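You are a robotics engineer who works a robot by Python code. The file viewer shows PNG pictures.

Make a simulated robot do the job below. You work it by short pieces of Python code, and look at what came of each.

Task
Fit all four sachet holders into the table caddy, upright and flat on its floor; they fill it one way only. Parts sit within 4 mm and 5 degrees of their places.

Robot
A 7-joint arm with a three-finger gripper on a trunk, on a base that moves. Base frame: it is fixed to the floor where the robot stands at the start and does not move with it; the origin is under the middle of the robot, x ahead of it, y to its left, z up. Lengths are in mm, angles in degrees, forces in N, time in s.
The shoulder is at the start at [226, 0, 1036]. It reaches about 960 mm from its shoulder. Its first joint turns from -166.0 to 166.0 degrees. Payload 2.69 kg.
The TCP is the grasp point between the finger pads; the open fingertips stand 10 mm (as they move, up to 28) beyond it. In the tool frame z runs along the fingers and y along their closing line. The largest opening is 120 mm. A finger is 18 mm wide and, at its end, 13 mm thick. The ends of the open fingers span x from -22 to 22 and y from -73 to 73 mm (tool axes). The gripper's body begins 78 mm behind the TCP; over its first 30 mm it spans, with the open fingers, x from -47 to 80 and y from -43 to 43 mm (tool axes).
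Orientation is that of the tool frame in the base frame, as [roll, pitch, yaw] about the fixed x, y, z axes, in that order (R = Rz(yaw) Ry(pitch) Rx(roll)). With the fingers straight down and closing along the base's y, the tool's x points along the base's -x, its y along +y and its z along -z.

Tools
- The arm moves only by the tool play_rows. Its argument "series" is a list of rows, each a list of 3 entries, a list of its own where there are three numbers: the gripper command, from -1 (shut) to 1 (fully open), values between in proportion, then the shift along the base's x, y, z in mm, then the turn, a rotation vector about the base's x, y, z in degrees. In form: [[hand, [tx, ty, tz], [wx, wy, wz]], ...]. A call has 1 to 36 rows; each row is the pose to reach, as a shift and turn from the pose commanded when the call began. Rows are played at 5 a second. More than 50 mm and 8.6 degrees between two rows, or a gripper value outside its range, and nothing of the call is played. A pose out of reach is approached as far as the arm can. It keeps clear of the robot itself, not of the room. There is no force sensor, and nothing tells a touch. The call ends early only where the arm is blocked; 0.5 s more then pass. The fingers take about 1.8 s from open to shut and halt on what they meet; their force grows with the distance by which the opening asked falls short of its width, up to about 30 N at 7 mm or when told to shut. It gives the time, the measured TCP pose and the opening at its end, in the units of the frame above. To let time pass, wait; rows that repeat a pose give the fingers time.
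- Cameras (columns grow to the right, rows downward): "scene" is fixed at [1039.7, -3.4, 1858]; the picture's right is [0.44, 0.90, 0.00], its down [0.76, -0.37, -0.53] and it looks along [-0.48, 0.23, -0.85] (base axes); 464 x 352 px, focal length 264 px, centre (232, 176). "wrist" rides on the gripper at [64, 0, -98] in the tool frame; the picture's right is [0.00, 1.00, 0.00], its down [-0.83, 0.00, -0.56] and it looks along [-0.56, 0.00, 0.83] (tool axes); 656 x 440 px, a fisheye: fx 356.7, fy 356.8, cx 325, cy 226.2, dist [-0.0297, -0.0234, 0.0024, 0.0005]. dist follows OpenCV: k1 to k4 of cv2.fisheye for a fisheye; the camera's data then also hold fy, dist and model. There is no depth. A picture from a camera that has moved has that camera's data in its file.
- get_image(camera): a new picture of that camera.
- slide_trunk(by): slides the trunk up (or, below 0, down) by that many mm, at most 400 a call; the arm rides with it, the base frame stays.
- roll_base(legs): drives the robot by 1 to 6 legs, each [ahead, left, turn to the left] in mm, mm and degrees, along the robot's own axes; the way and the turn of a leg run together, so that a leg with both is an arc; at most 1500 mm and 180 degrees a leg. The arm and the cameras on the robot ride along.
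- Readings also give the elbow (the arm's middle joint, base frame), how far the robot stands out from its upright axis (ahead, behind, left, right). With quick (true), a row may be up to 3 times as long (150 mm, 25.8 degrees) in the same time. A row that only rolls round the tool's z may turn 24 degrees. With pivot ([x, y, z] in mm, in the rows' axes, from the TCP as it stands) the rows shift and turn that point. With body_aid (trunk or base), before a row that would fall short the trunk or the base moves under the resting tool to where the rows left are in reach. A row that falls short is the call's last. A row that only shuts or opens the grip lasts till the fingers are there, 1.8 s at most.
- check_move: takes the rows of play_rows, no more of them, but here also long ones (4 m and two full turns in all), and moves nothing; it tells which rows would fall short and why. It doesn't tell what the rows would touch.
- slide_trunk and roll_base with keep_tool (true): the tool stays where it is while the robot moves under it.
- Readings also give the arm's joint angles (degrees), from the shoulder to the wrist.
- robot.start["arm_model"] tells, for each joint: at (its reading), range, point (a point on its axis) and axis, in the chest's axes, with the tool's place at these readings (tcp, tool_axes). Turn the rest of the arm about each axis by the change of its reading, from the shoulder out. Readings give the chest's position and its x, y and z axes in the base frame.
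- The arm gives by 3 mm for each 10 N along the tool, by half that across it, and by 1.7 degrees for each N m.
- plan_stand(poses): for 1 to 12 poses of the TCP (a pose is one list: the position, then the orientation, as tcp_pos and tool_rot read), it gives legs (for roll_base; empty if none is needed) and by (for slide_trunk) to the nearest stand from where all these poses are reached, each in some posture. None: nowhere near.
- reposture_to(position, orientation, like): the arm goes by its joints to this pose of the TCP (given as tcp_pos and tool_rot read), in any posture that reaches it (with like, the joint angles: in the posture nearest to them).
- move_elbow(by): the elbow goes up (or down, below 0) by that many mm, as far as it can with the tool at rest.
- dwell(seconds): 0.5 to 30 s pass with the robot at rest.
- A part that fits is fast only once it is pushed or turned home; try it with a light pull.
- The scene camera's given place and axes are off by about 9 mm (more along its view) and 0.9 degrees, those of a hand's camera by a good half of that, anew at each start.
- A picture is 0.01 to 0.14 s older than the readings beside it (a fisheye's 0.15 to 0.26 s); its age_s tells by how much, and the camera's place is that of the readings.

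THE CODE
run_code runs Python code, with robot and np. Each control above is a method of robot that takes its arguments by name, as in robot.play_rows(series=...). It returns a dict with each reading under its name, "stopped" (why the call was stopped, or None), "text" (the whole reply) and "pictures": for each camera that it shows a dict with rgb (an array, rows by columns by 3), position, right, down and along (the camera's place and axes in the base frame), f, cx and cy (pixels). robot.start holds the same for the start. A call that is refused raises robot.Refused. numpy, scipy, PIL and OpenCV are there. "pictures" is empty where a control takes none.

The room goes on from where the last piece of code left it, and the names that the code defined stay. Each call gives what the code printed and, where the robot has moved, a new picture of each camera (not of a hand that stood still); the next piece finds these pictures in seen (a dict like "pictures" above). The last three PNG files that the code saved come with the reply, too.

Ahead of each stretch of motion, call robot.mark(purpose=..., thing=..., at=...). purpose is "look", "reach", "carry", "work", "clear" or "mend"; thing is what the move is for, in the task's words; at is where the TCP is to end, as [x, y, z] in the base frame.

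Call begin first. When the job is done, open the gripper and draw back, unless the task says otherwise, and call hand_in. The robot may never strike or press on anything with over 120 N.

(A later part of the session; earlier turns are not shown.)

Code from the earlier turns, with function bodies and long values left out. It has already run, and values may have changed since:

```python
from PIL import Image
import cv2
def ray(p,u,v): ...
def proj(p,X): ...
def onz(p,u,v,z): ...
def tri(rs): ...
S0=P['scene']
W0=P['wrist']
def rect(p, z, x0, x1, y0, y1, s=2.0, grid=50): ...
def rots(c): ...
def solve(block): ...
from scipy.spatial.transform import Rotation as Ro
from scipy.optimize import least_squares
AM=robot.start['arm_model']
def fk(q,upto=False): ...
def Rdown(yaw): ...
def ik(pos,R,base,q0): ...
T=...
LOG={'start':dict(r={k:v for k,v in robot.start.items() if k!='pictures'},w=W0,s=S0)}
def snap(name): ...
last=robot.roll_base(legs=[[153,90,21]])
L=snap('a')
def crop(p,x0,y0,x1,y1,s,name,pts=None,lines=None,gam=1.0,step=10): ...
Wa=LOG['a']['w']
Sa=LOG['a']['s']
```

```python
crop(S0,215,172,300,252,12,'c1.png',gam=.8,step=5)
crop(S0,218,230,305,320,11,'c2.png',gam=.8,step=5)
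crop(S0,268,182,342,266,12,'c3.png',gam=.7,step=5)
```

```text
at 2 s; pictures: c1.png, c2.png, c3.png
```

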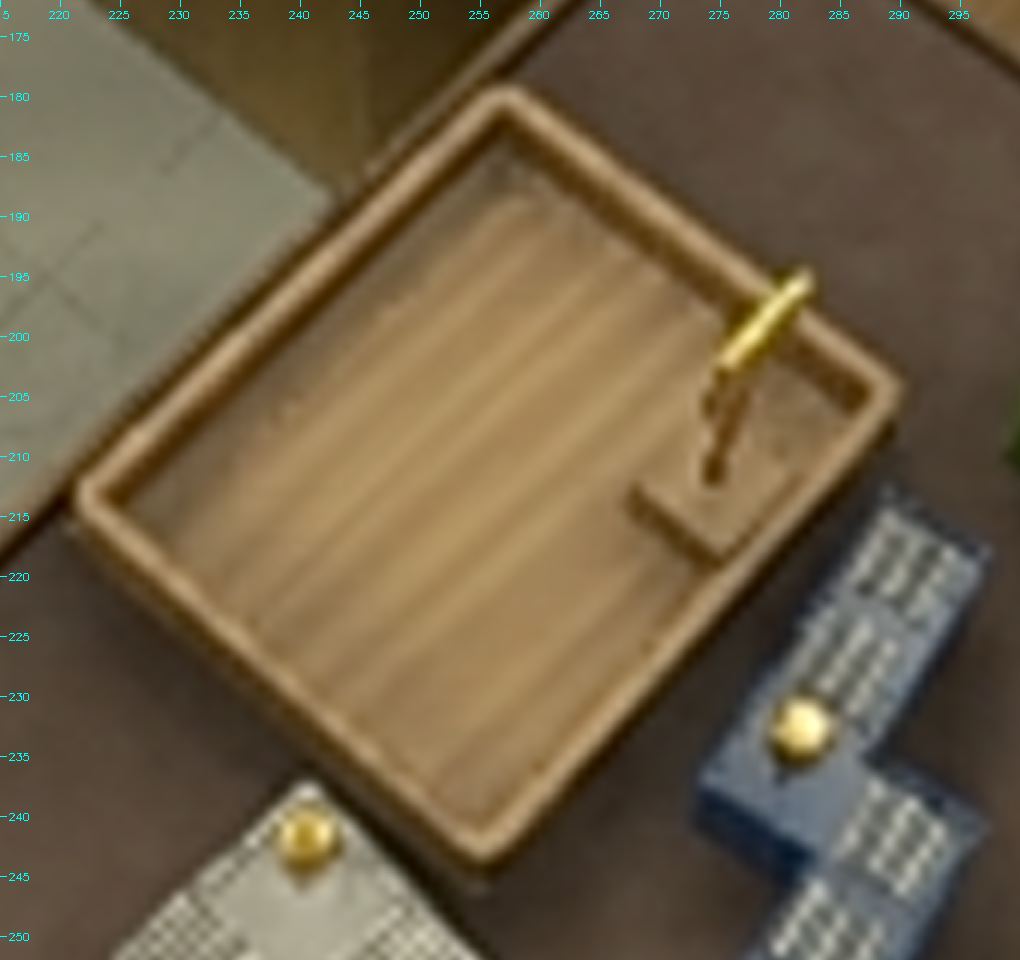

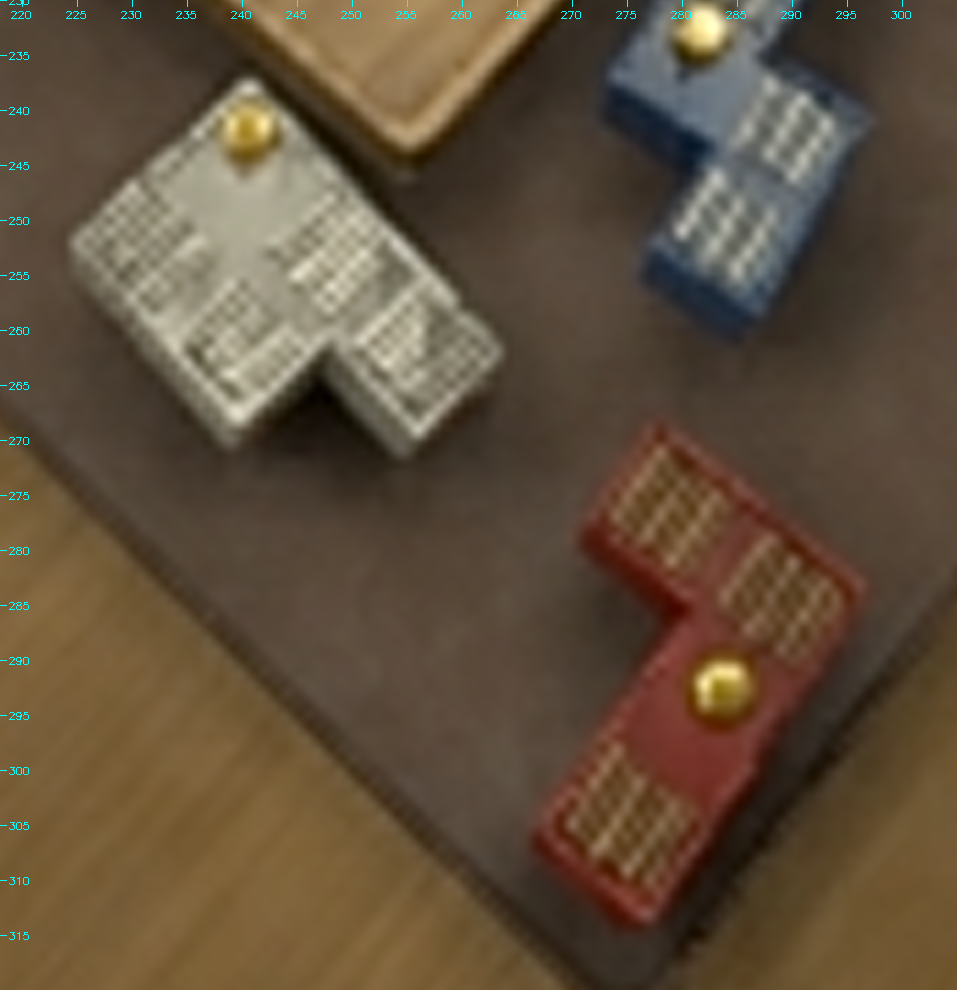

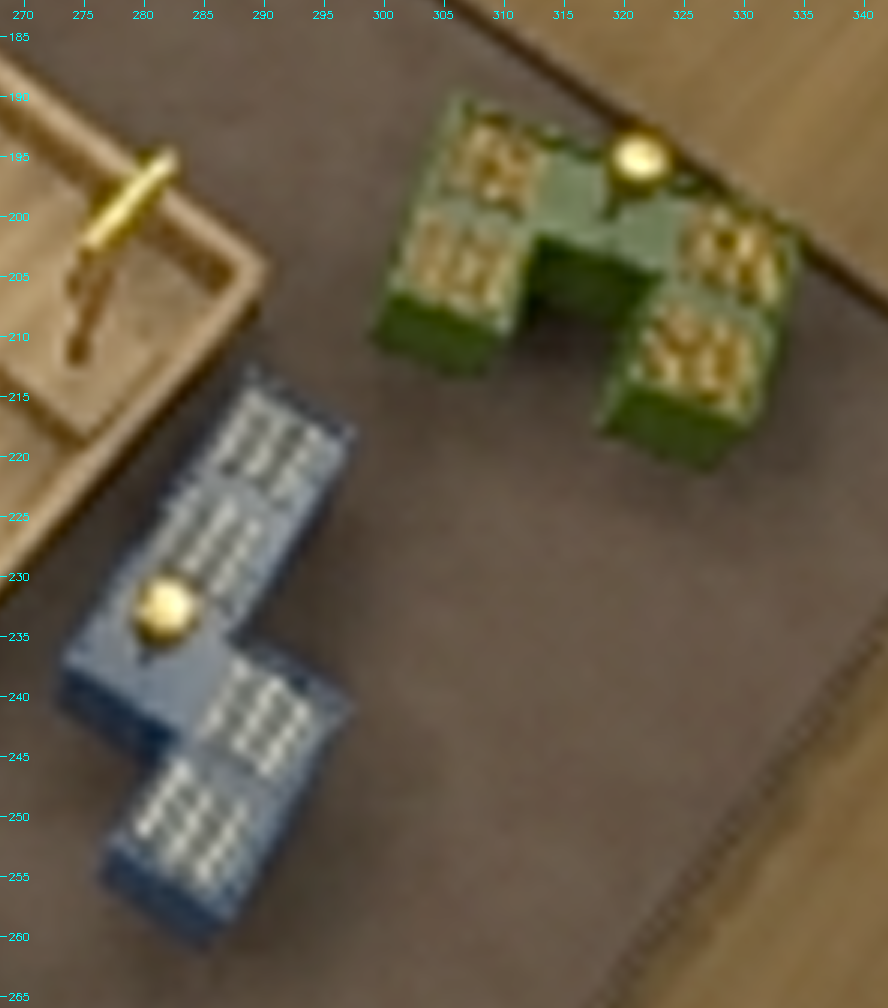

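```python
OUT={'white':[(-.5,.5),(-.5,-1.5),(1.5,-1.5),(1.5,-.5),(2.5,-.5),(2.5,.5)],
'red':[(.5,1.5),(-1.5,1.5),(-1.5,.5),(-.5,.5),(-.5,-1.5),(.5,-1.5)],
'blue':[(-.5,2.5),(-.5,-.5),(.5,-.5),(.5,-1.5),(1.5,-1.5),(1.5,.5),(.5,.5),(.5,2.5)],
'green':[(-.5,1.5),(-.5,-1.5),(1.5,-1.5),(1.5,-.5),(.5,-.5),(.5,.5),(1.5,.5),(1.5,1.5)]}
def outline(n,c,g):
    p=np.array(OUT[n]);e=np.roll(p,-1,0)-p;e/=np.linalg.norm(e,axis=1)[:,None]
    nin=np.stack([-e[:,1],e[:,0]],1)  # ccw -> left normal is inward
    return p*c+g*(nin+np.roll(nin,1,0))
def R2(t): t=np.radians(t);return np.array([[np.cos(t),-np.sin(t)],[np.sin(t),np.cos(t)]])
def cam(p,M):
    k='w' if p.get('model')=='fisheye' else 's'
    B=np.stack([p['right'],p['down'],p['along']],1)
    U,_,Vt=np.linalg.svd(B);B=U@Vt
    q=dict(p);q['position']=p['position']+B@np.array([M[k+'t%d'%i] for i in range(3)])
    B=B@Ro.from_rotvec(np.radians([M[k+'r%d'%i] for i in range(3)])).as_matrix()
    q['right'],q['down'],q['along']=B.T
    return q
def ppt(M,n,i,top=1):
    o=outline(n,M['c'],M['g'])[i];return np.r_[R2(M[n+'t'])@o+[M[n+'x'],M[n+'y']],M['zb']+M['H']*top]
def cpt(M,X,Y,z): return np.r_[R2(M['ct'])@[X,Y]+[M['cx'],M['cy']],z]
M=dict(c=40,g=1,zb=853,H=50,hk=40,cx=690,cy=280,ct=21,m=1,zr=890,zf=860,zblk=890,gb=1,
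 whitex=790,whitey=150,whitet=16,redx=990,redy=205,redt=21,bluex=815,bluey=305,bluet=26,greenx=765,greeny=525,greent=-50)
for k in 'ws':
    for i in range(3): M[k+'t%d'%i]=0.;M[k+'r%d'%i]=0.
PRI={**{'wt%d'%i:(0,3) for i in range(3)},**{'wr%d'%i:(0,.3) for i in range(3)},'st0':(0,5),'st1':(0,5),'st2':(0,9),**{'sr%d'%i:(0,.55) for i in range(3)}}
obs=[]
def add(p,n,d,top=1,sg=.5):
    for ch,uv in d.items(): obs.append((p,(lambda M,n=n,i='ABCDEFGH'.index(ch),top=top:ppt(M,n,i,top)),uv,sg,n+ch+str(top)))
add(Wa,'white',dict(A=(271.3,201.5),B=(186.5,196.3),C=(196.2,264.2),D=(233.5,267.7),E=(236.6,295.7),F=(272.2,299.2)))
add(Wa,'white',dict(A=(277.7,179.8),B=(200,175.3)),0)
add(S0,'white',dict(A=(240.7,236.8),B=(224,252),C=(238.7,268.8),D=(247.7,260.8),E=(255.8,270.2),F=(264,262)))
add(Wa,'red',dict(A=(298.5,364.5),B=(291,327.7),C=(259.3,327.7),E=(206,346),F=(214.5,363)))
add(Wa,'red',dict(B=(293,302.3),C=(263.3,302.5),E=(213,322.5)),0)
add(S0,'red',dict(A=(297,283),B=(277.8,268),C=(270.7,277),E=(266.3,305.5),F=(277,314.5)))
add(Wa,'blue',dict(B=(361.5,276),D=(327.7,307),E=(332,329.5),F=(399.5,323.5),G=(400,299)))
add(Wa,'blue',dict(D=(327.3,281.2)),0)
add(S0,'blue',dict(A=(289,212.3),B=(273,237),D=(276.5,253),E=(287.3,258.7),F=(297.7,241),H=(298,218)))
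add(S0,'green',dict(H=(331,218),G=(319.5,214),A=(335.5,201.5),B=(306,189.3),C=(300,206),D=(310.3,210)))
add(W0,'white',dict(B=(496.5,326),C=(492.3,358.3),E=(513,364)),1,1)
add(W0,'white',dict(B=(487.3,303)),0,1)
add(W0,'red',dict(E=(477.5,398.5),F=(480.3,407.8),C=(520,375)),1,1)
add(W0,'red',dict(E=(474.3,381.5)),0,1)
def addf(p,f,uv,sg=.5,nm=''): obs.append((p,f,uv,sg,nm))
for n,a,s in [('white',(243.2,241.2),(240.5,241.7)),('red',(248.7,377.5),(283.7,292.4)),('blue',(385.3,311.8),(281.9,232.5)),('green',None,(321.4,195))]:
    f=lambda M,n=n:np.array([M[n+'x'],M[n+'y'],M['zb']+M['H']+M['hk']])
    if a: addf(Wa,f,a,.7,n+'K')
    addf(S0,f,s,.7,n+'K')
ic=lambda sx,sy,z='zr':(lambda M:cpt(M,sx*(2*M['c']+M['m']),sy*(2.5*M['c']+M['m']),M[z]))
addf(Wa,ic(-1,-1),(298.3,64.5),nm='c');addf(Wa,ic(-1,1),(536,85),nm='c');addf(Wa,ic(1,-1),(304.8,239.3),nm='c');addf(Wa,ic(1,-1,'zf'),(306.3,226),nm='cf')
addf(S0,ic(-1,-1),(223.7,213.3),nm='c');addf(S0,ic(-1,1),(257.1,181.2),nm='c');addf(S0,ic(1,1),(287.8,204.7),nm='c');addf(S0,ic(1,-1),(255.2,241.5),nm='c')
bc=lambda sx,sy,z='zblk':(lambda M:cpt(M,1.5*M['c']+sx*(.5*M['c']-M['gb']),M['c']+sy*(.5*M['c']-M['gb']),M[z]))
addf(Wa,bc(-1,-1),(436.5,204),nm='b');addf(Wa,bc(-1,1),(473.7,204.7),nm='b');addf(Wa,bc(1,-1),(430.7,239.5),nm='b');addf(Wa,bc(-1,-1,'zf'),(430.7,192),nm='bf');addf(Wa,bc(-1,1,'zf'),(464.8,192.8),nm='bf')
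def fit(M,keys,resf,pri=PRI,loss='soft_l1'):
    def f(x):
        m=dict(M);m.update(zip(keys,x))
        return np.r_[resf(m),[(m[k]-v[0])/v[1] for k,v in pri.items() if k in keys]]
    s=least_squares(f,[M[k] for k in keys],loss=loss,f_scale=1.5,x_scale='jac')
    m=dict(M);m.update(zip(keys,s.x));C=np.linalg.pinv(s.jac.T@s.jac)
    return m,dict(zip(keys,np.sqrt(np.diag(C)))),s
def pres(m):
    cs={};r=[]
    for p,f,uv,sg,nm in obs:
        if id(p) not in cs: cs[id(p)]=cam(p,m)
        r.append((proj(cs[id(p)],f(m))[0]-uv)/sg)
    return np.concatenate(r)
M,sd,s=fit(M,list(M),pres)
for k in M: print(k,round(M[k],2),'+-',round(sd[k],2),end=' | ')
r=pres(M).reshape(-1,2);print('\nrms',r.std())
for o,x in zip(obs,r):
    if np.abs(x).max()>1.8: print(o[4],o[2],x.round(1))
ca,cs=cam(Wa,M),cam(S0,M)
print('card top',tri([ray(ca,470.5,308.5),ray(cs,275.3,202)]),tri([ray(ca,505,306),ray(cs,282.5,195.3)]))
```

```text
c 40.2 +- 0.28 | g 0.47 +- 0.2 | zb 879.02 +- 3.56 | H 42.25 +- 0.51 | hk 33.71 +- 0.63 | cx 678.18 +- 3.04 | cy 265.82 +- 2.78 | ct 21.34 +- 0.22 | m 1.09 +- 0.56 | zr 912.61 +- 3.77 | zf 889.4 +- 3.87 | zblk 913.67 +- 3.73 | gb 1.05 +- 0.23 | whitex 781.49 +- 3.37 | whitey 145.66 +- 2.89 | whitet 16.23 +- 0.25 | redx 989.6 +- 4.28 | redy 196.81 +- 3.38 | redt 24.75 +- 0.34 | bluex 815.27 +- 3.49 | bluey 294.4 +- 2.97 | bluet 28.91 +- 0.38 | greenx 752.67 +- 3.72 | greeny 511.17 +- 3.7 | greent -50.82 +- 0.92 | wt0 0.82 +- 2.7 | wr0 -0.09 +- 0.15 | wt1 -0.3 +- 2.67 | wr1 -0.21 +- 0.19 | wt2 0.5 +- 2.88 | wr2 0.13 +- 0.15 | st0 -0.31 +- 4.46 | sr0 0.03 +- 0.27 | st1 -0.77 +- 4.35 | sr1 -0.55 +- 0.26 | st2 -4.88 +- 5.93 | sr2 -0.26 +- 0.29 | 
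rms 0.7166103686548633
blueF1 (399.5, 323.5) [ 0.3 -2. ]
redE1 (477.5, 398.5) [1.4 2.2]
b (430.7, 239.5) [-0.3 -3.1]
bf (464.8, 192.8) [ 1.8 -0.4]
card top (array([ 726.60787314,  308.34988658, 1026.23364776]), [np.float64(0.16735421295796057), np.float64(0.1673542129580327)]) (array([ 716.66382784,  342.10137172, 1025.22578731]), [np.float64(3.5066337438948127), np.float64(3.5066337438946853)])
at 2 s; pictures: none, as the robot has not moved
```

```python
U=np.array([np.cos(np.radians(21.3)),np.sin(np.radians(21.3)),0]);V=np.array([-U[1],U[0],0])
for uv in [(153,396),(330,411),(500,395)]: X=onz(ca,*uv,876);print('table far',X.round(),X@U)
for z in (1100,1200,1250,1300,1400):
    print(z,[(round(onz(cs,*uv,z)@U),round(onz(cs,*uv,z)@V)) for uv in [(294,351),(340,280),(400,195)]])
print('red',np.array([M['redx'],M['redy'],0])@U,np.array([M['redx'],M['redy'],0])@V)
q=last['joint angles'];Rb=np.array(last['chest axes']).T
pts=[Rb@p+last['chest position'] for p in fk(q)[2]]
wc=pts[5];print(wc)
lines=[proj(cs,[wc+[r*np.cos(t),r*np.sin(t),dz] for t in np.linspace(0,2*np.pi,40)]) for r,dz in [(40,0),(40,-70)]]
crop(Sa,180,110,280,220,9,'c1.png',lines=lines,gam=.7)
crop(Sa,280,90,464,352,4,'c2.png',gam=.7)
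```

```text
table far [1328.   39.  876.] 1251.2507442513656
table far [1186.  385.  876.] 1245.0089888302073
table far [1057.  719.  876.] 1246.2612817622114
1100 [(1086, -296), (1081, -78), (1085, 285)]
1200 [(1071, -307), (1066, -118), (1070, 197)]
1250 [(1063, -313), (1059, -138), (1062, 154)]
1300 [(1055, -319), (1052, -158), (1054, 110)]
1400 [(1040, -330), (1037, -198), (1039, 22)]
red 993.4923014138377 -176.10450823406157
[ 657.97674226  168.1010158  1325.98842522]
at 2 s; pictures: c1.png, c2.png
```

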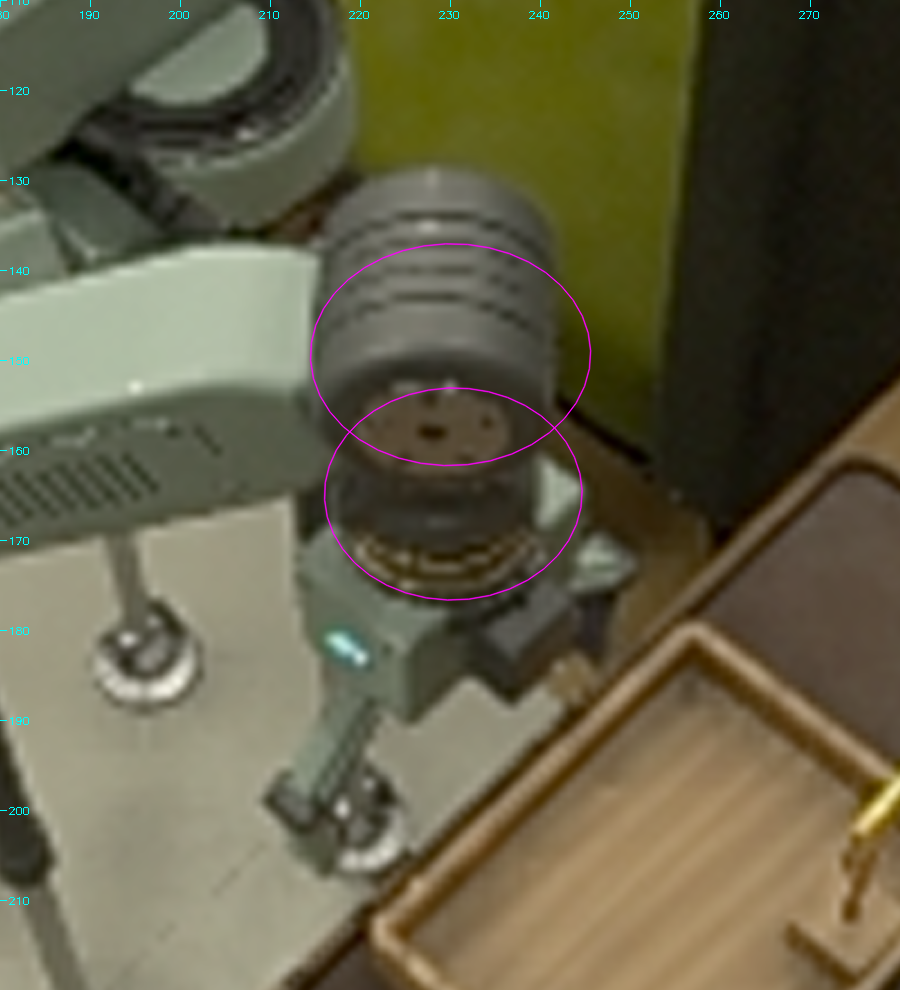

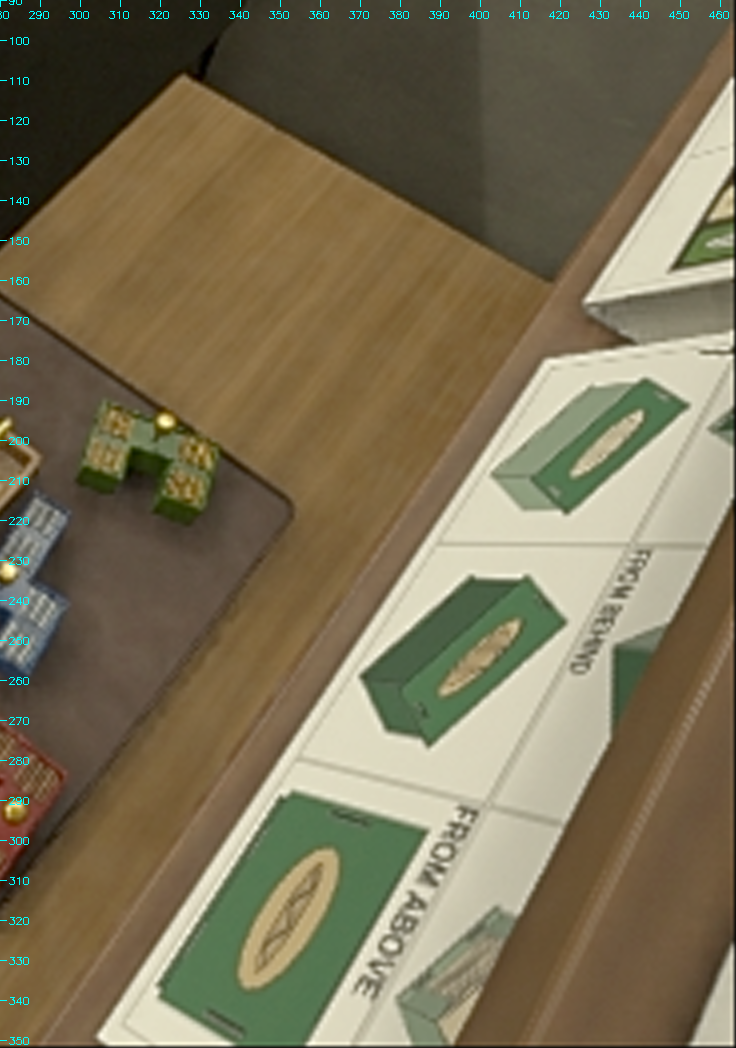

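```python
from scipy.ndimage import map_coordinates, gaussian_filter
def Rz(t): return Ro.from_euler('z',t,degrees=True).as_matrix()
def RV(v): return Ro.from_rotvec(np.radians(v)).as_matrix()
def icam(I,m):
    q=cam(I['p'],m);k=I['name']
    if k+'_t0' in m:
        B=np.stack([q['right'],q['down'],q['along']],1)
        B=RV([m[k+'_r%d'%i] for i in range(3)])@B
        q['position']=q['position']+[m[k+'_t%d'%i] for i in range(3)];q['right'],q['down'],q['along']=B.T
    return q
CW=np.array([[0,1,0],[-.831,0,-.5563],[-.5563,0,.831]]).T   # camera axes in tool frame (refined below)
def toolpose(r): return Ro.from_euler('xyz',r['tool_rot'],degrees=True).as_matrix(),np.array(r['tcp_pos'])
def bodypose(I,n,m):
    if n=='caddy': return Rz(m['ct']),np.array([m['cx'],m['cy'],0])
    st=I['st'].get(n,'')
    k=n+st
    if k+'z' in m:   # free 6-dof pose (held); origin at centre of the knob cell, bottom face
        return RV([m[k+'a'],m[k+'b'],0])@Rz(m[k+'t']),np.array([m[k+'x'],m[k+'y'],m[k+'z']])
    return Rz(m[k+'t']),np.array([m[k+'x'],m[k+'y'],m['zb'] if st=='' else m['zf']])
def edges(n,m):
    E=[]
    def ring(p,z,tag,skip=()):
        for i in range(len(p)):
            if i not in skip: E.append((np.r_[p[i],z],np.r_[p[(i+1)%len(p)],z],tag+str(i)))
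    sq=np.array([(-1,-1),(1,-1),(1,1),(-1,1)],float)
    if n=='caddy':
        h=np.array([2*m['c']+m['m'],2.5*m['c']+m['m']])
        ring(sq*(h+m['bev']),m['zr'],'ri');ring(sq*(h+m['wt']),m['zr']-1,'ro');ring(sq*h,m['zf'],'fl')
        b=sq*(.5*m['c']-m['gb'])+[1.5*m['c'],m['c']]
        ring(b,m['zblk'],'bt');ring(b,m['zf'],'bb',skip=(1,))
        for i in (0,3): E.append((np.r_[b[i],m['zf']],np.r_[b[i],m['zblk']],'bv%d'%i))
    else:
        o=outline(n,m['c'],m['g']);ring(o,m['H'],'t');ring(outline(n,m['c'],m['g']+m['gbot']),0,'b')
        for i in range(len(o)): E.append((np.r_[o[i],0],np.r_[o[i],m['H']],'v%d'%i))
    return E
CELLS={'white':[(0,0),(1,0),(2,0),(1,-1),(0,-1)],'red':[(0,0),(0,1),(0,-1),(-1,1)],'blue':[(0,0),(0,1),(0,2),(1,0),(1,-1)],'green':[(0,0),(0,1),(1,1),(0,-1),(1,-1)]}
def boxes(n,m):
    c=m['c'];B=[]
    if n=='caddy':
        a,b=2*c+m['m'],2.5*c+m['m'];w=m['wt'];z0,z1=m['zb'],m['zr']-1.2
        B+=[([-a-w,-b-w,z0],[-a,b+w,z1]),([a,-b-w,z0],[a+w,b+w,z1]),([-a,-b-w,z0],[a,-b,z1]),([-a,b,z0],[a,b+w,z1])]
        h=.5*c-m['gb'];B+=[([1.5*c-h,c-h,z0],[1.5*c+h,c+h,m['zblk']]),([1.5*c-4,c-4,z0],[1.5*c+4,c+4,m['zblk']+85]),([1.5*c-3,c-22,m['zblk']+72],[1.5*c+3,c+22,m['zblk']+115])]
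    else:
        h=.5*c-m['g'];cs=CELLS[n]
        for a in cs:
            for b in cs:
                if a<b and abs(a[0]-b[0])+abs(a[1]-b[1])==1:
                    B.append(([min(a[0],b[0])*c-h,min(a[1],b[1])*c-h,0],[max(a[0],b[0])*c+h,max(a[1],b[1])*c+h,m['H']]))
        B+=[([-9,-9,m['H']+13],[9,9,m['H']+m['hk']+1]),([-3.5,-3.5,m['H']],[3.5,3.5,m['H']+15])]
    return B
def visible(I,m,X,o,bodies):
    vis=np.ones(len(X),bool)
    for n in bodies:
        R,t=bodypose(I,n,m);a=(X-t)@R;b=(o-t)@R;d=b-a;d[np.abs(d)<1e-9]=1e-9
        for lo,hi in boxes(n,m):
            t0=(np.array(lo)+.25-a)/d;t1=(np.array(hi)-.25-a)/d
            tn=np.minimum(t0,t1).max(1);tf=np.maximum(t0,t1).min(1)
            vis&=~((tf>np.maximum(tn,0.002))&(tn<1))
    return vis
BOD=['caddy','white','red','blue','green']
def samples(I,m,step=3.,bodies=None):
    q=icam(I,m);out={}
    for n in (bodies or I.get('bodies',BOD)):
        R,t=bodypose(I,n,m);E=edges(n,m);ei=[];ss=[]
        for j,(a,b,tag) in enumerate(E):
            if (n,tag) in I.get('skip',()) or tag in I.get('skiptag',()): continue
            uv=proj(q,[R@a+t,R@b+t]);Lp=np.linalg.norm(uv[0]-uv[1]);Lm=np.linalg.norm(a-b)
            e=max(3/max(Lp,1e-3),(9 if tag[:2]=='ro' else 2)/Lm)
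            if e>.45: continue
            s=np.linspace(e,1-e,max(2,int(Lp*(1-2*e)/step)));ei+=[j]*len(s);ss+=list(s)
        if not ei: continue
        ei=np.array(ei);ss=np.array(ss)[:,None];A=np.array([e[0] for e in E])[ei];B=np.array([e[1] for e in E])[ei]
        X=(A+(B-A)*ss)@R.T+t;X2=(A+(B-A)*(ss+.01))@R.T+t
        uv=proj(q,X);tg=proj(q,X2)-uv;tg/=np.linalg.norm(tg,axis=1)[:,None]
        h,w=I['p']['rgb'].shape[:2]
        ok=(uv[:,0]>6)&(uv[:,0]<w-7)&(uv[:,1]>6)&(uv[:,1]<h-7)&((X-q['position'])@q['along']>10)&visible(I,m,X,q['position'],BOD)
        if I.get('mask') is not None:
            ui=np.clip(uv.round().astype(int),0,[w-1,h-1]);ok&=I['mask'][ui[:,1],ui[:,0]]==0
        if ok.sum(): out[n]=dict(ei=ei[ok],s=ss[ok],uv=uv[ok],tg=tg[ok],tags=np.array([E[j][2] for j in ei[ok]]))
    return out
def match(I,m,w=2.5,thr=3.,step=3.,sep=2.5):
    S=samples(I,m,step);img=I.setdefault('f',gaussian_filter(I['p']['rgb'].astype(float),(.5,.5,0)))
    if not S: I['m']={};return
    alluv=np.concatenate([d['uv'] for d in S.values()]);allid=np.concatenate([d['ei']+100*i for i,d in enumerate(S.values())]);alltg=np.concatenate([d['tg'] for d in S.values()])
    ds=np.arange(-w-.5,w+.51,.25);out={}
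    for i,(n,d) in enumerate(S.items()):
        nr=np.stack([-d['tg'][:,1],d['tg'][:,0]],1);pr=0
        for k in (-1,0,1):
            p=d['uv'][:,None]+nr[:,None]*ds[None,:,None]+d['tg'][:,None]*k
            pr=pr+np.stack([map_coordinates(img[...,ch],[p[...,1],p[...,0]],order=3,mode='nearest') for ch in range(3)],-1)/3
        g=np.linalg.norm(pr[:,4:]-pr[:,:-4],axis=2)/np.sqrt(3);dd=ds[2:-2]
        j=g.argmax(1);ok=(j>0)&(j<g.shape[1]-1);j=np.clip(j,1,g.shape[1]-2);a=np.arange(len(j))
        g0,g1,g2=g[a,j-1],g[a,j],g[a,j+1];off=dd[j]+.25*.5*(g0-g2)/np.minimum(g0-2*g1+g2,-1e-6);ok&=g1>thr
        df=alluv[None]-d['uv'][:,None]
        near=(np.abs((df*nr[:,None]).sum(2))<sep)&(np.abs((df*d['tg'][:,None]).sum(2))<step*.75)&(allid[None]!=(d['ei']+100*i)[:,None])&(np.abs(d['tg']@alltg.T)>.9)
        ok&=~near.any(1)
        if ok.sum(): out[n]=dict(ei=d['ei'][ok],s=d['s'][ok],n=nr[ok],uv=(d['uv']+nr*off[:,None])[ok],tags=d['tags'][ok],g=g1[ok])
    I['m']=out
def eres(I,m,detail=False):
    q=icam(I,m);r={}
    for n,d in I['m'].items():
        R,t=bodypose(I,n,m);E=edges(n,m);A=np.array([e[0] for e in E])[d['ei']];B=np.array([e[1] for e in E])[d['ei']]
        r[n]=((proj(q,(A+(B-A)*d['s'])@R.T+t)-d['uv'])*d['n']).sum(1)
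    if detail: return r
    return np.concatenate(list(r.values()))/I.get('sg',.8) if r else np.zeros(0)
def show(I,m,box,s,name,gam=.8,dots=True):
    S=samples(I,m,1.5);lines=[]
    for n,d in S.items():
        for uv,tg in zip(d['uv'],d['tg']): lines.append([uv-tg*.35,uv+tg*.35])
    pts=np.concatenate([d['uv'] for d in I['m'].values()]) if dots and I.get('m') else None
    crop(I['p'],*box,s,name,pts=pts,lines=lines,gam=gam,step=20)
def report(I,m):
    r=eres(I,m,True)
    for n,d in I['m'].items():
        print(I['name'],n,' '.join('%s:%.1f(%d)'%(t,np.median(r[n][d['tags']==t]),(d['tags']==t).sum()) for t in dict.fromkeys(d['tags'])))
def polymask(polys,dil=5):
    k=np.zeros((440,656),np.uint8)
    for p in polys: cv2.fillPoly(k,[np.array(p,np.int32)],1)
    return cv2.dilate(k,np.ones((2*dil+1,2*dil+1),np.uint8))
MOPEN=polymask([[(134,185),(146,231),(85,325),(70,320),(120,440),(40,440),(5,285),(40,268),(100,192)],[(512,150),(545,156),(615,228),(656,240),(656,440),(503,440),(535,357),(480,262),(493,220),(499,200)]],4)
IM={}
def addimg(name,p,st={},mask=None,sg=.8,**kw):
    IM[name]=dict(name=name,p=p,st=dict(st),mask=mask,sg=sg,**kw)
    if p.get('model')=='fisheye':
        for i in range(3):
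            M[name+'_t%d'%i]=0.;M[name+'_r%d'%i]=0.;PRI[name+'_t%d'%i]=(0,.5);PRI[name+'_r%d'%i]=(0,.1)
    return IM[name]
M.update(bev=.5,wt=8.,gbot=0.);PRI['gbot']=(0,.5);PRI['bev']=(.5,.5)
addimg('a',Wa,mask=MOPEN);addimg('w0',W0,mask=MOPEN,sg=1.2);addimg('s0',S0,sg=.8)
for k in 'w0',:
    for i in range(3): PRI[k+'_t%d'%i]=(0,1.5);PRI[k+'_r%d'%i]=(0,.2)
import time
t0=time.time()
for it,w in enumerate((2.5,1.5)):
    for I in IM.values(): match(I,M,w if I['name']!='s0' else 1.25,sep=2.5 if I['name']!='s0' else 1.8)
    M,sd,s=fit(M,list(M),lambda m:np.concatenate([eres(I,m) for I in IM.values()]+[pres(m)*.3]))
print(time.time()-t0)
def pm(keys=None):
    for k in keys or M:
        if keys or '_' not in k: print(k,round(M[k],2),'+-',round(sd.get(k,0),2),end=' | ')
    print()
pm();report(IM['a'],M)
show(IM['a'],M,(175,40,555,390),3.3,'c1.png');show(IM['s0'],M,(215,172,342,320),7,'c2.png')
```

```text
18.357142448425293
c 40.2 +- 0.25 | g 1.04 +- 0.14 | zb 879.94 +- 3.57 | H 42.13 +- 0.44 | hk 34.0 +- 1.9 | cx 677.23 +- 2.94 | cy 266.33 +- 2.78 | ct 21.48 +- 0.23 | m 0.53 +- 0.35 | zr 916.32 +- 3.45 | zf 889.83 +- 3.57 | zblk 914.49 +- 3.47 | gb 1.06 +- 0.15 | whitex 780.18 +- 3.27 | whitey 146.65 +- 2.88 | whitet 16.16 +- 0.25 | redx 987.19 +- 4.12 | redy 197.29 +- 3.36 | redt 24.27 +- 0.35 | bluex 813.34 +- 3.4 | bluey 294.81 +- 3.04 | bluet 29.01 +- 0.34 | greenx 749.08 +- 3.44 | greeny 510.64 +- 3.79 | greent -49.63 +- 1.05 | wt0 -0.11 +- 2.59 | wr0 0.03 +- 0.11 | wt1 0.3 +- 2.69 | wr1 0.14 +- 0.16 | wt2 0.21 +- 2.86 | wr2 0.14 +- 0.18 | st0 -1.77 +- 4.47 | sr0 0.12 +- 0.26 | st1 0.05 +- 4.28 | sr1 -0.51 +- 0.26 | st2 -0.15 +- 5.77 | sr2 -0.41 +- 0.28 | bev 1.14 +- 0.32 | wt 8.3 +- 0.33 | gbot -0.21 +- 0.2 | 
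a caddy ri0:0.4(7) ri1:0.3(52) ri2:0.2(18) ri3:-0.3(76) ro0:0.0(57) ro1:-0.7(42) ro2:-0.1(19) ro3:0.1(78) fl0:-0.2(1) fl1:-0.0(40) fl2:0.6(12) bt0:-0.1(9) bt2:-0.1(9) bt3:-0.1(10) bb0:-0.3(7) bb3:0.3(9) bv0:0.3(2) bv3:-0.1(3)
a white t0:-0.2(20) t1:-0.1(20) t2:-0.5(10) t3:-0.5(7) t4:-0.2(9) t5:0.1(24) b0:0.0(23) b5:-0.2(26) v0:0.3(3) v1:0.0(6) v5:0.2(2)
a red t0:-0.1(2) t1:1.4(7) t2:1.1(4) t3:-0.4(9) t4:1.1(3) t5:0.3(17) b0:0.4(8) b1:0.0(7) b3:-0.0(14) v0:-0.3(3) v1:-0.1(2) v2:-0.4(6) v4:-0.0(5)
a blue t0:0.4(22) t2:-0.3(4) t3:-0.4(3) t4:0.6(11) t5:-0.6(3) t6:0.5(13) b2:0.3(9) v3:-0.1(5)
a green t6:0.3(2) t7:1.2(1) v7:-0.0(6)
at 2 s; pictures: c1.png, c2.png
```

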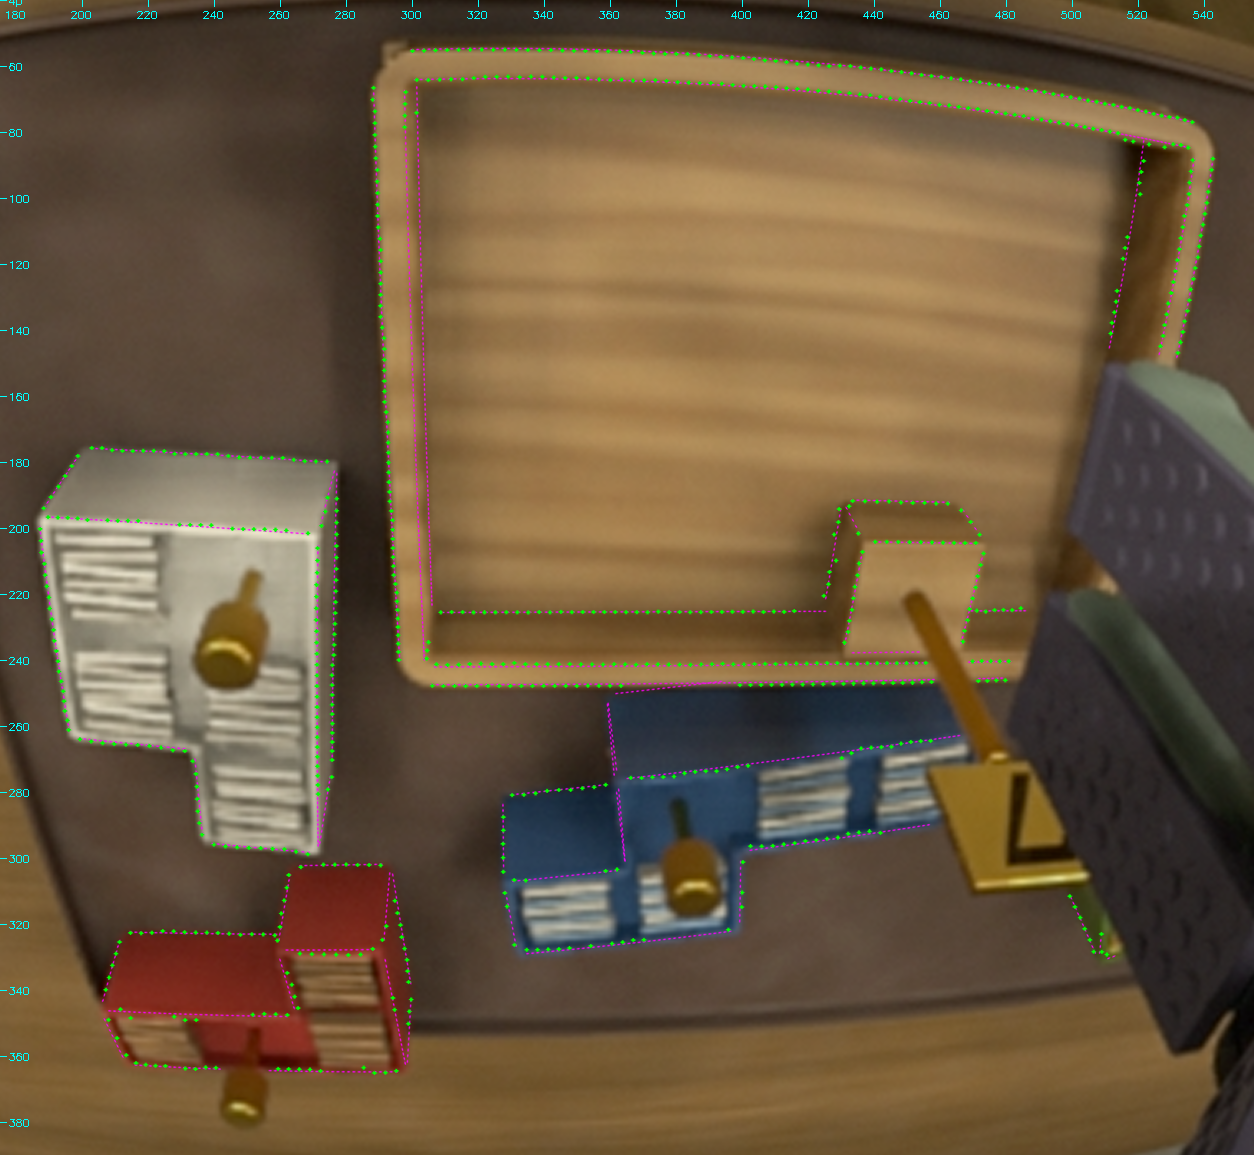

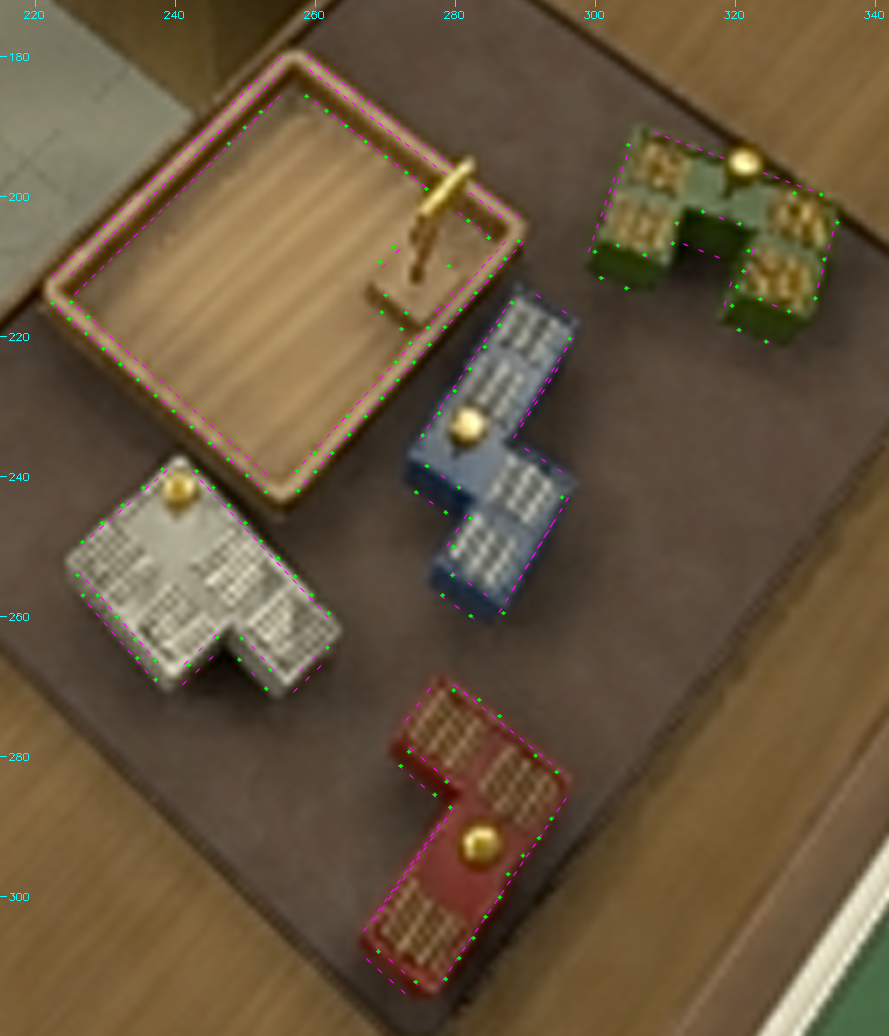

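```python
Rt,pt=toolpose(last)
q=icam(IM['a'],M)
print('cam in tool',Rt.T@(Wa['position']-pt),(Rt.T@np.stack([Wa['right'],Wa['down'],Wa['along']],1)).T)
tp=[(9,-60,10),(-9,-60,10),(22,60,10),(4,60,10),(-4,60,10),(-22,60,10)]
uv=proj(q,np.array(tp)@Rt.T+pt);print(uv.round(1))
crop(Wa,60,160,180,340,6,'c1.png',pts=uv,gam=.6)
crop(Wa,465,135,625,370,5,'c2.png',pts=uv,gam=.6)
def knoblines(I,m,n,r=7.5,l=17,rs=2.5):
    R,t=bodypose(I,n,m);q=icam(I,m);z=m['H']+m['hk']
    return [proj(q,np.array([[rr*np.cos(a),rr*np.sin(a),zz] for a in np.linspace(0,2*np.pi,40)])@R.T+t) for rr,zz in [(r,z),(r,z-l),(rs,m['H']-2)]]
crop(Wa,220,195,280,260,14,'c3.png',lines=knoblines(IM['a'],M,'white'),gam=.7)
```

```text
cam in tool [ 64.3298739    1.40863523 -98.99769225] [[ 0.00648447  0.99993541  0.00314522]
 [-0.83088913  0.00711497 -0.55628843]
 [-0.55634427  0.00103902  0.83100308]]
[[158.9 185. ]
 [168.8 225.3]
 [489.7 154.1]
 [480.  198. ]
 [475.5 216. ]
 [465.4 252.9]]
at 2 s; pictures: c1.png, c2.png, c3.png
```

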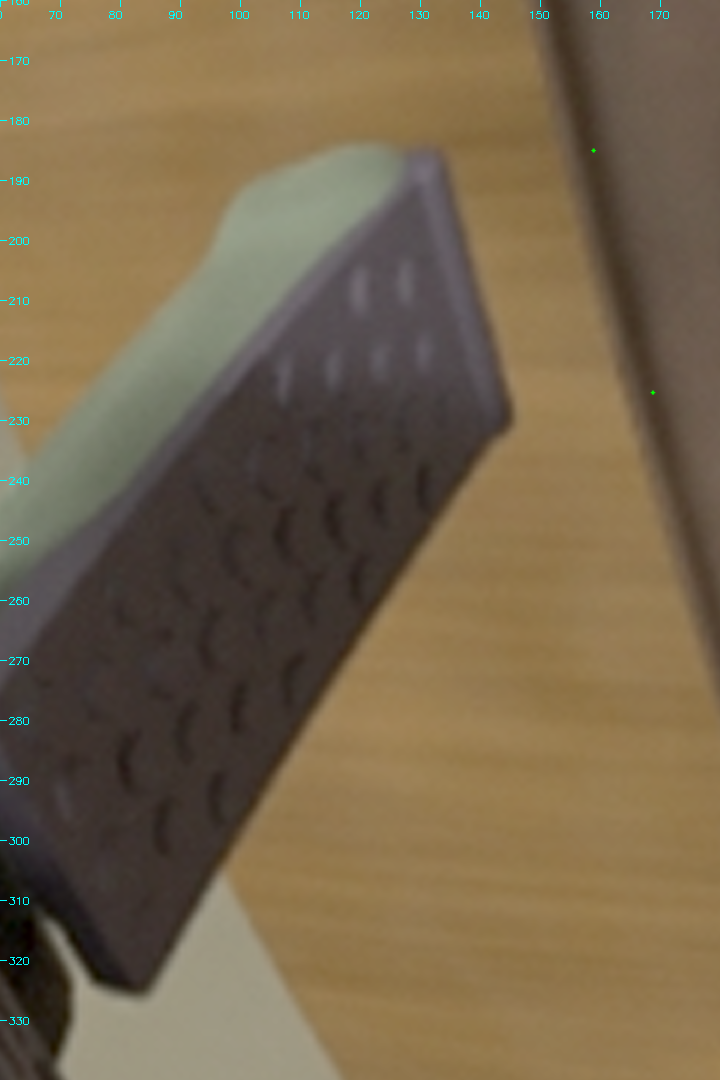

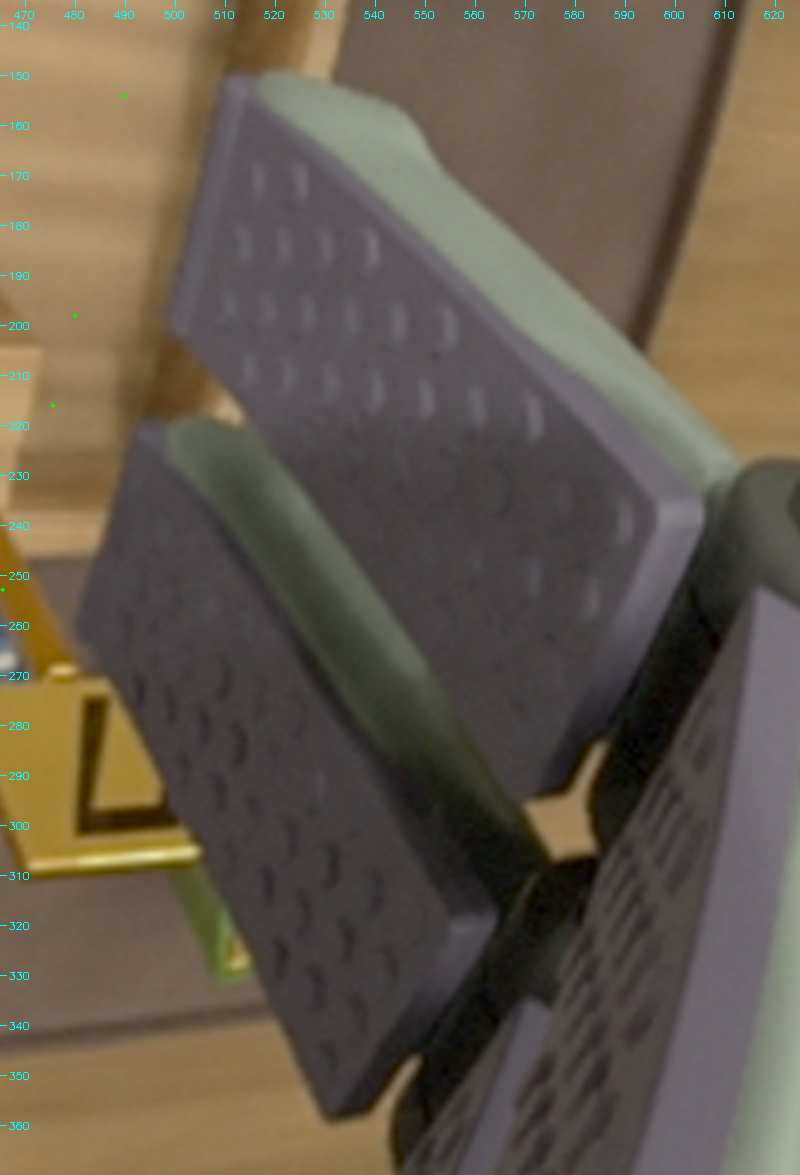

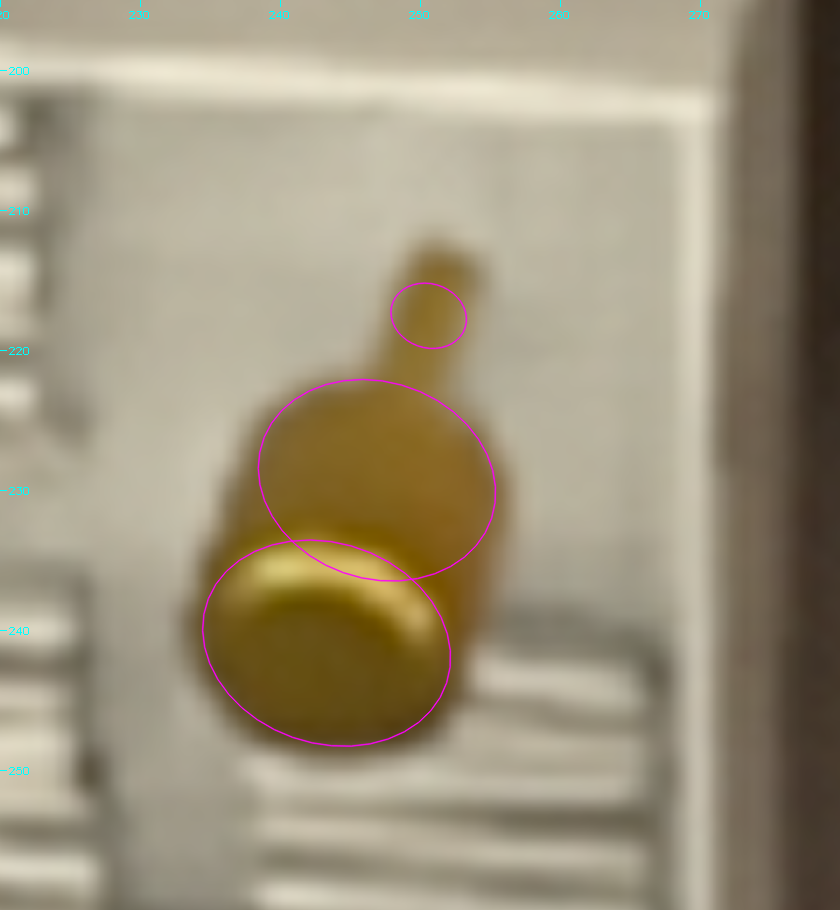

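```python
CT=dict(position=np.array([64.,0,-98]),right=np.array([0,1.,0]),down=np.array([-.831,0,-.5563]),along=np.array([-.5563,0,.831]),**{k:Wa[k] for k in('f','fy','cx','cy','dist','model')})
fo=np.array([(133.6,184.6),(145.8,230.7),(510.5,149.8),(498.6,199.6),(492.6,219.5),(480,262.5)])
for free in (['wt0','wt1','wt2'],['wt0','wt1','wt2','wr0','wr1','wr2'],['wt0','wt1','wt2','wr0','wr1','wr2','hw','xo']):
    m=dict(M);m.update(hw=9,xo=13)
    for k in ('wr0','wr1','wr2'): m[k]=0
    def rf(m):
        h,x=m['hw'],m['xo']
        return (proj(cam(CT,m),[(h,-60,10),(-h,-60,10),(x+h,60,10),(x-h,60,10),(-x+h,60,10),(-x-h,60,10)])-fo).ravel()/.5
    m2,sd2,s=fit(m,free,rf,pri={'wr0':(0,.4),'wr1':(0,.4),'wr2':(0,.4)})
    print({k:round(m2[k],2) for k in free},(rf(m2)*.5).round(1),cam(CT,m2)['position'])
```

```text
{'wt0': np.float64(3.01), 'wt1': np.float64(-1.38), 'wt2': np.float64(16.6)} [-0.3  2.1  0.4  1.1 -0.4 -0.9 -0.2 -0.3  0.3  0.2  0.4 -1.5] [ 55.91335104   3.01351136 -83.43568091]
{'wt0': np.float64(2.63), 'wt1': np.float64(-0.85), 'wt2': np.float64(16.64), 'wr0': np.float64(0.2), 'wr1': np.float64(0.18), 'wr2': np.float64(-0.34)} [-0.2  0.3  0.1 -0.4 -0.1 -0.3 -0.2  0.3  0.2  0.8  0.2 -0.9] [ 55.44647427   2.63005461 -83.70260208]
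{'wt0': np.float64(2.61), 'wt1': np.float64(-0.97), 'wt2': np.float64(16.61), 'wr0': np.float64(0.14), 'wr1': np.float64(0.19), 'wr2': np.float64(-0.34), 'hw': np.float64(9.09), 'xo': np.float64(13.02)} [-0.2  0.1  0.3 -0.1 -0.  -0.5 -0.2  0.5  0.2  0.6  0.  -0.7] [ 55.56744449   2.6060055  -83.65847458]
at 2 s; pictures: none, as the robot has not moved
```

```python
print('chi before',sum((eres(I,M)**2).sum() for I in IM.values()),(pres(M)**2).sum())
def fres(m):
    return (proj(cam(CT,m),[(9,-60,10),(-9,-60,10),(22,60,10),(4,60,10),(-4,60,10),(-22,60,10)])-fo).ravel()/.7
PRI['wt2']=(0,15);PRI['st2']=(0,20)
for k in ('wr0','wr1','wr2'): PRI[k]=(0,.5)
def bundle(keys=None,ims=None,pts=True):
    global M,sd
    ims=[IM[k] for k in ims] if ims else list(IM.values())
    M,sd,s=fit(M,keys or list(M),lambda m:np.concatenate([eres(I,m) for I in ims]+([pres(m)*.3,fres(m)] if pts else [])),pri=PRI)
    return s
M0=dict(M)
s=bundle()
print('chi after',sum((eres(I,M)**2).sum() for I in IM.values()),(pres(M)**2).sum());pm();pm([k for k in M if '_' in k])
```

```text
chi before 296.65065693076167 139.707554330174
chi after 297.39703107159903 142.67137606464513
c 40.42 +- 0.25 | g 1.06 +- 0.15 | zb 863.92 +- 1.81 | H 42.34 +- 0.44 | hk 34.2 +- 1.9 | cx 683.17 +- 0.76 | cy 272.57 +- 0.87 | ct 21.96 +- 0.14 | m 0.52 +- 0.35 | zr 900.36 +- 1.63 | zf 873.75 +- 1.85 | zblk 898.54 +- 1.68 | gb 1.07 +- 0.15 | whitex 787.62 +- 1.15 | whitey 153.11 +- 0.59 | whitet 16.65 +- 0.19 | redx 995.26 +- 2.3 | redy 205.77 +- 1.02 | redt 24.75 +- 0.3 | bluex 819.69 +- 1.41 | bluey 302.33 +- 1.09 | bluet 29.48 +- 0.28 | greenx 753.67 +- 1.54 | greeny 519.42 +- 2.54 | greent -49.21 +- 1.04 | wt0 2.03 +- 0.36 | wr0 0.04 +- 0.11 | wt1 -1.14 +- 0.23 | wr1 0.42 +- 0.14 | wt2 16.59 +- 0.23 | wr2 -0.27 +-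 0.09 | st0 1.01 +- 4.25 | sr0 -0.33 +- 0.25 | st1 2.97 +- 4.59 | sr1 -0.31 +- 0.24 | st2 7.54 +- 5.36 | sr2 -0.96 +- 0.22 | bev 1.16 +- 0.33 | wt 8.37 +- 0.33 | gbot -0.22 +- 0.2 | 
a_t0 -0.02 +- 0.41 | a_r0 0.03 +- 0.07 | a_t1 0.02 +- 0.41 | a_r1 -0.01 +- 0.06 | a_t2 0.13 +- 0.44 | a_r2 0.01 +- 0.07 | w0_t0 -0.2 +- 1.24 | w0_r0 0.03 +- 0.15 | w0_t1 -0.04 +- 1.32 | w0_r1 -0.06 +- 0.12 | w0_t2 -0.1 +- 1.28 | w0_r2 0.04 +- 0.12 |
at 2 s; pictures: none, as the robot has not moved
```

```python
from scipy.interpolate import PchipInterpolator
CMD=dict(p=np.array(last['tcp_pos'],float),R=Rdown(201.0),yaw=201.0,gap=120.)
def mkrows(wps,vmax=38.,wmax=8.0,gapfrac=(0,1),gap=None,tilt=None,nmin=1):
    """wps: list of (x,y,z,yaw); smooth path from the commanded pose"""
    Pn=np.array([np.r_[CMD['p'],CMD['yaw']]]+[np.array(w,float) for w in wps])
    d=np.diff(Pn,axis=0);seg=np.maximum(np.linalg.norm(d[:,:3],axis=1)/vmax,np.abs(d[:,3])/wmax)+1e-6
    t=np.r_[0,np.cumsum(seg)];f=PchipInterpolator(t,Pn,axis=0)
    tt=np.linspace(0,t[-1],400);Q=f(tt);dq=np.diff(Q,axis=0)
    L=np.r_[0,np.cumsum(np.maximum(np.linalg.norm(dq[:,:3],axis=1)/vmax,np.abs(dq[:,3])/wmax)+1e-9)]
    n=nmin
    while True:
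        w=np.ones(n)
        if n>=4: w[0]=.5;w[-1]=.35;w[-2]=.7
        if w.sum()>=L[-1]: break
        n+=1
    s=np.cumsum(w)/w.sum()*L[-1];Q=f(np.interp(s,L,tt))
    g1=CMD['gap'] if gap is None else gap;rows=[]
    T0=CMD['R']@Rdown(CMD['yaw']).T
    tl0=CMD.get('tilt',np.zeros(3));tl1=tl0 if tilt is None else np.array(tilt,float)
    for i,qq in enumerate(Q):
        fr=(i+1)/n;a=np.clip((fr-gapfrac[0])/(gapfrac[1]-gapfrac[0]),0,1);g=CMD['gap']+(g1-CMD['gap'])*a
        R=RV(tl0+(tl1-tl0)*fr)@Rdown(qq[3])
        rows.append([float(np.clip(g/60-1,-1,1)),[round(float(x),2) for x in qq[:3]-CMD['p']],[round(float(x),3) for x in np.degrees(Ro.from_matrix(R@CMD['R'].T).as_rotvec())]])
    return rows,dict(p=Q[-1,:3].copy(),R=R,yaw=float(Q[-1,3]),gap=g1,tilt=tl1),Q
def go(wps,check=False,**kw):
    global last
    rows,new,Q=mkrows(wps,**kw)
    if check:
        print(Q.round(1));print(robot.check_move(series=rows)['text']);return
    last=robot.play_rows(series=rows);CMD.update(new)
    print(len(rows),'rows; stopped:',last['stopped'],'| cmd',CMD['p'].round(1),round(CMD['yaw'],2),'| tcp',last['tcp_pos'],last['tool_rot'],'gap',last['finger_gap'],'q',last['joint angles'],'t',last['time_s'])
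def grip(gap):
    global last
    last=robot.play_rows(series=[[float(np.clip(gap/60-1,-1,1)),[0,0,0],[0,0,0]]]);CMD['gap']=gap
    print('grip',last['stopped'],last['tcp_pos'],last['tool_rot'],'gap',last['finger_gap'])
robot.mark(purpose='reach',thing='white sachet holder',at=[788,153,942])
go([(787.6,153.1,1000,196.7)],gap=44,vmax=30)
L=snap('b')
Image.fromarray(L['w']['rgb']).resize((1312,880),Image.BICUBIC).save('w.png')
```

```text
7 rows; stopped: None | cmd [ 787.6  153.1 1000. ] 196.7 | tcp [788.6, 151.5, 1000.3] [-179.9, -0.3, -163.4] gap 44.1 q [82.8, 105.4, -71.2, 106.0, -69.4, 103.3, -147.3] t 4.3
at 4 s; pictures: scene, wrist, w.png
```

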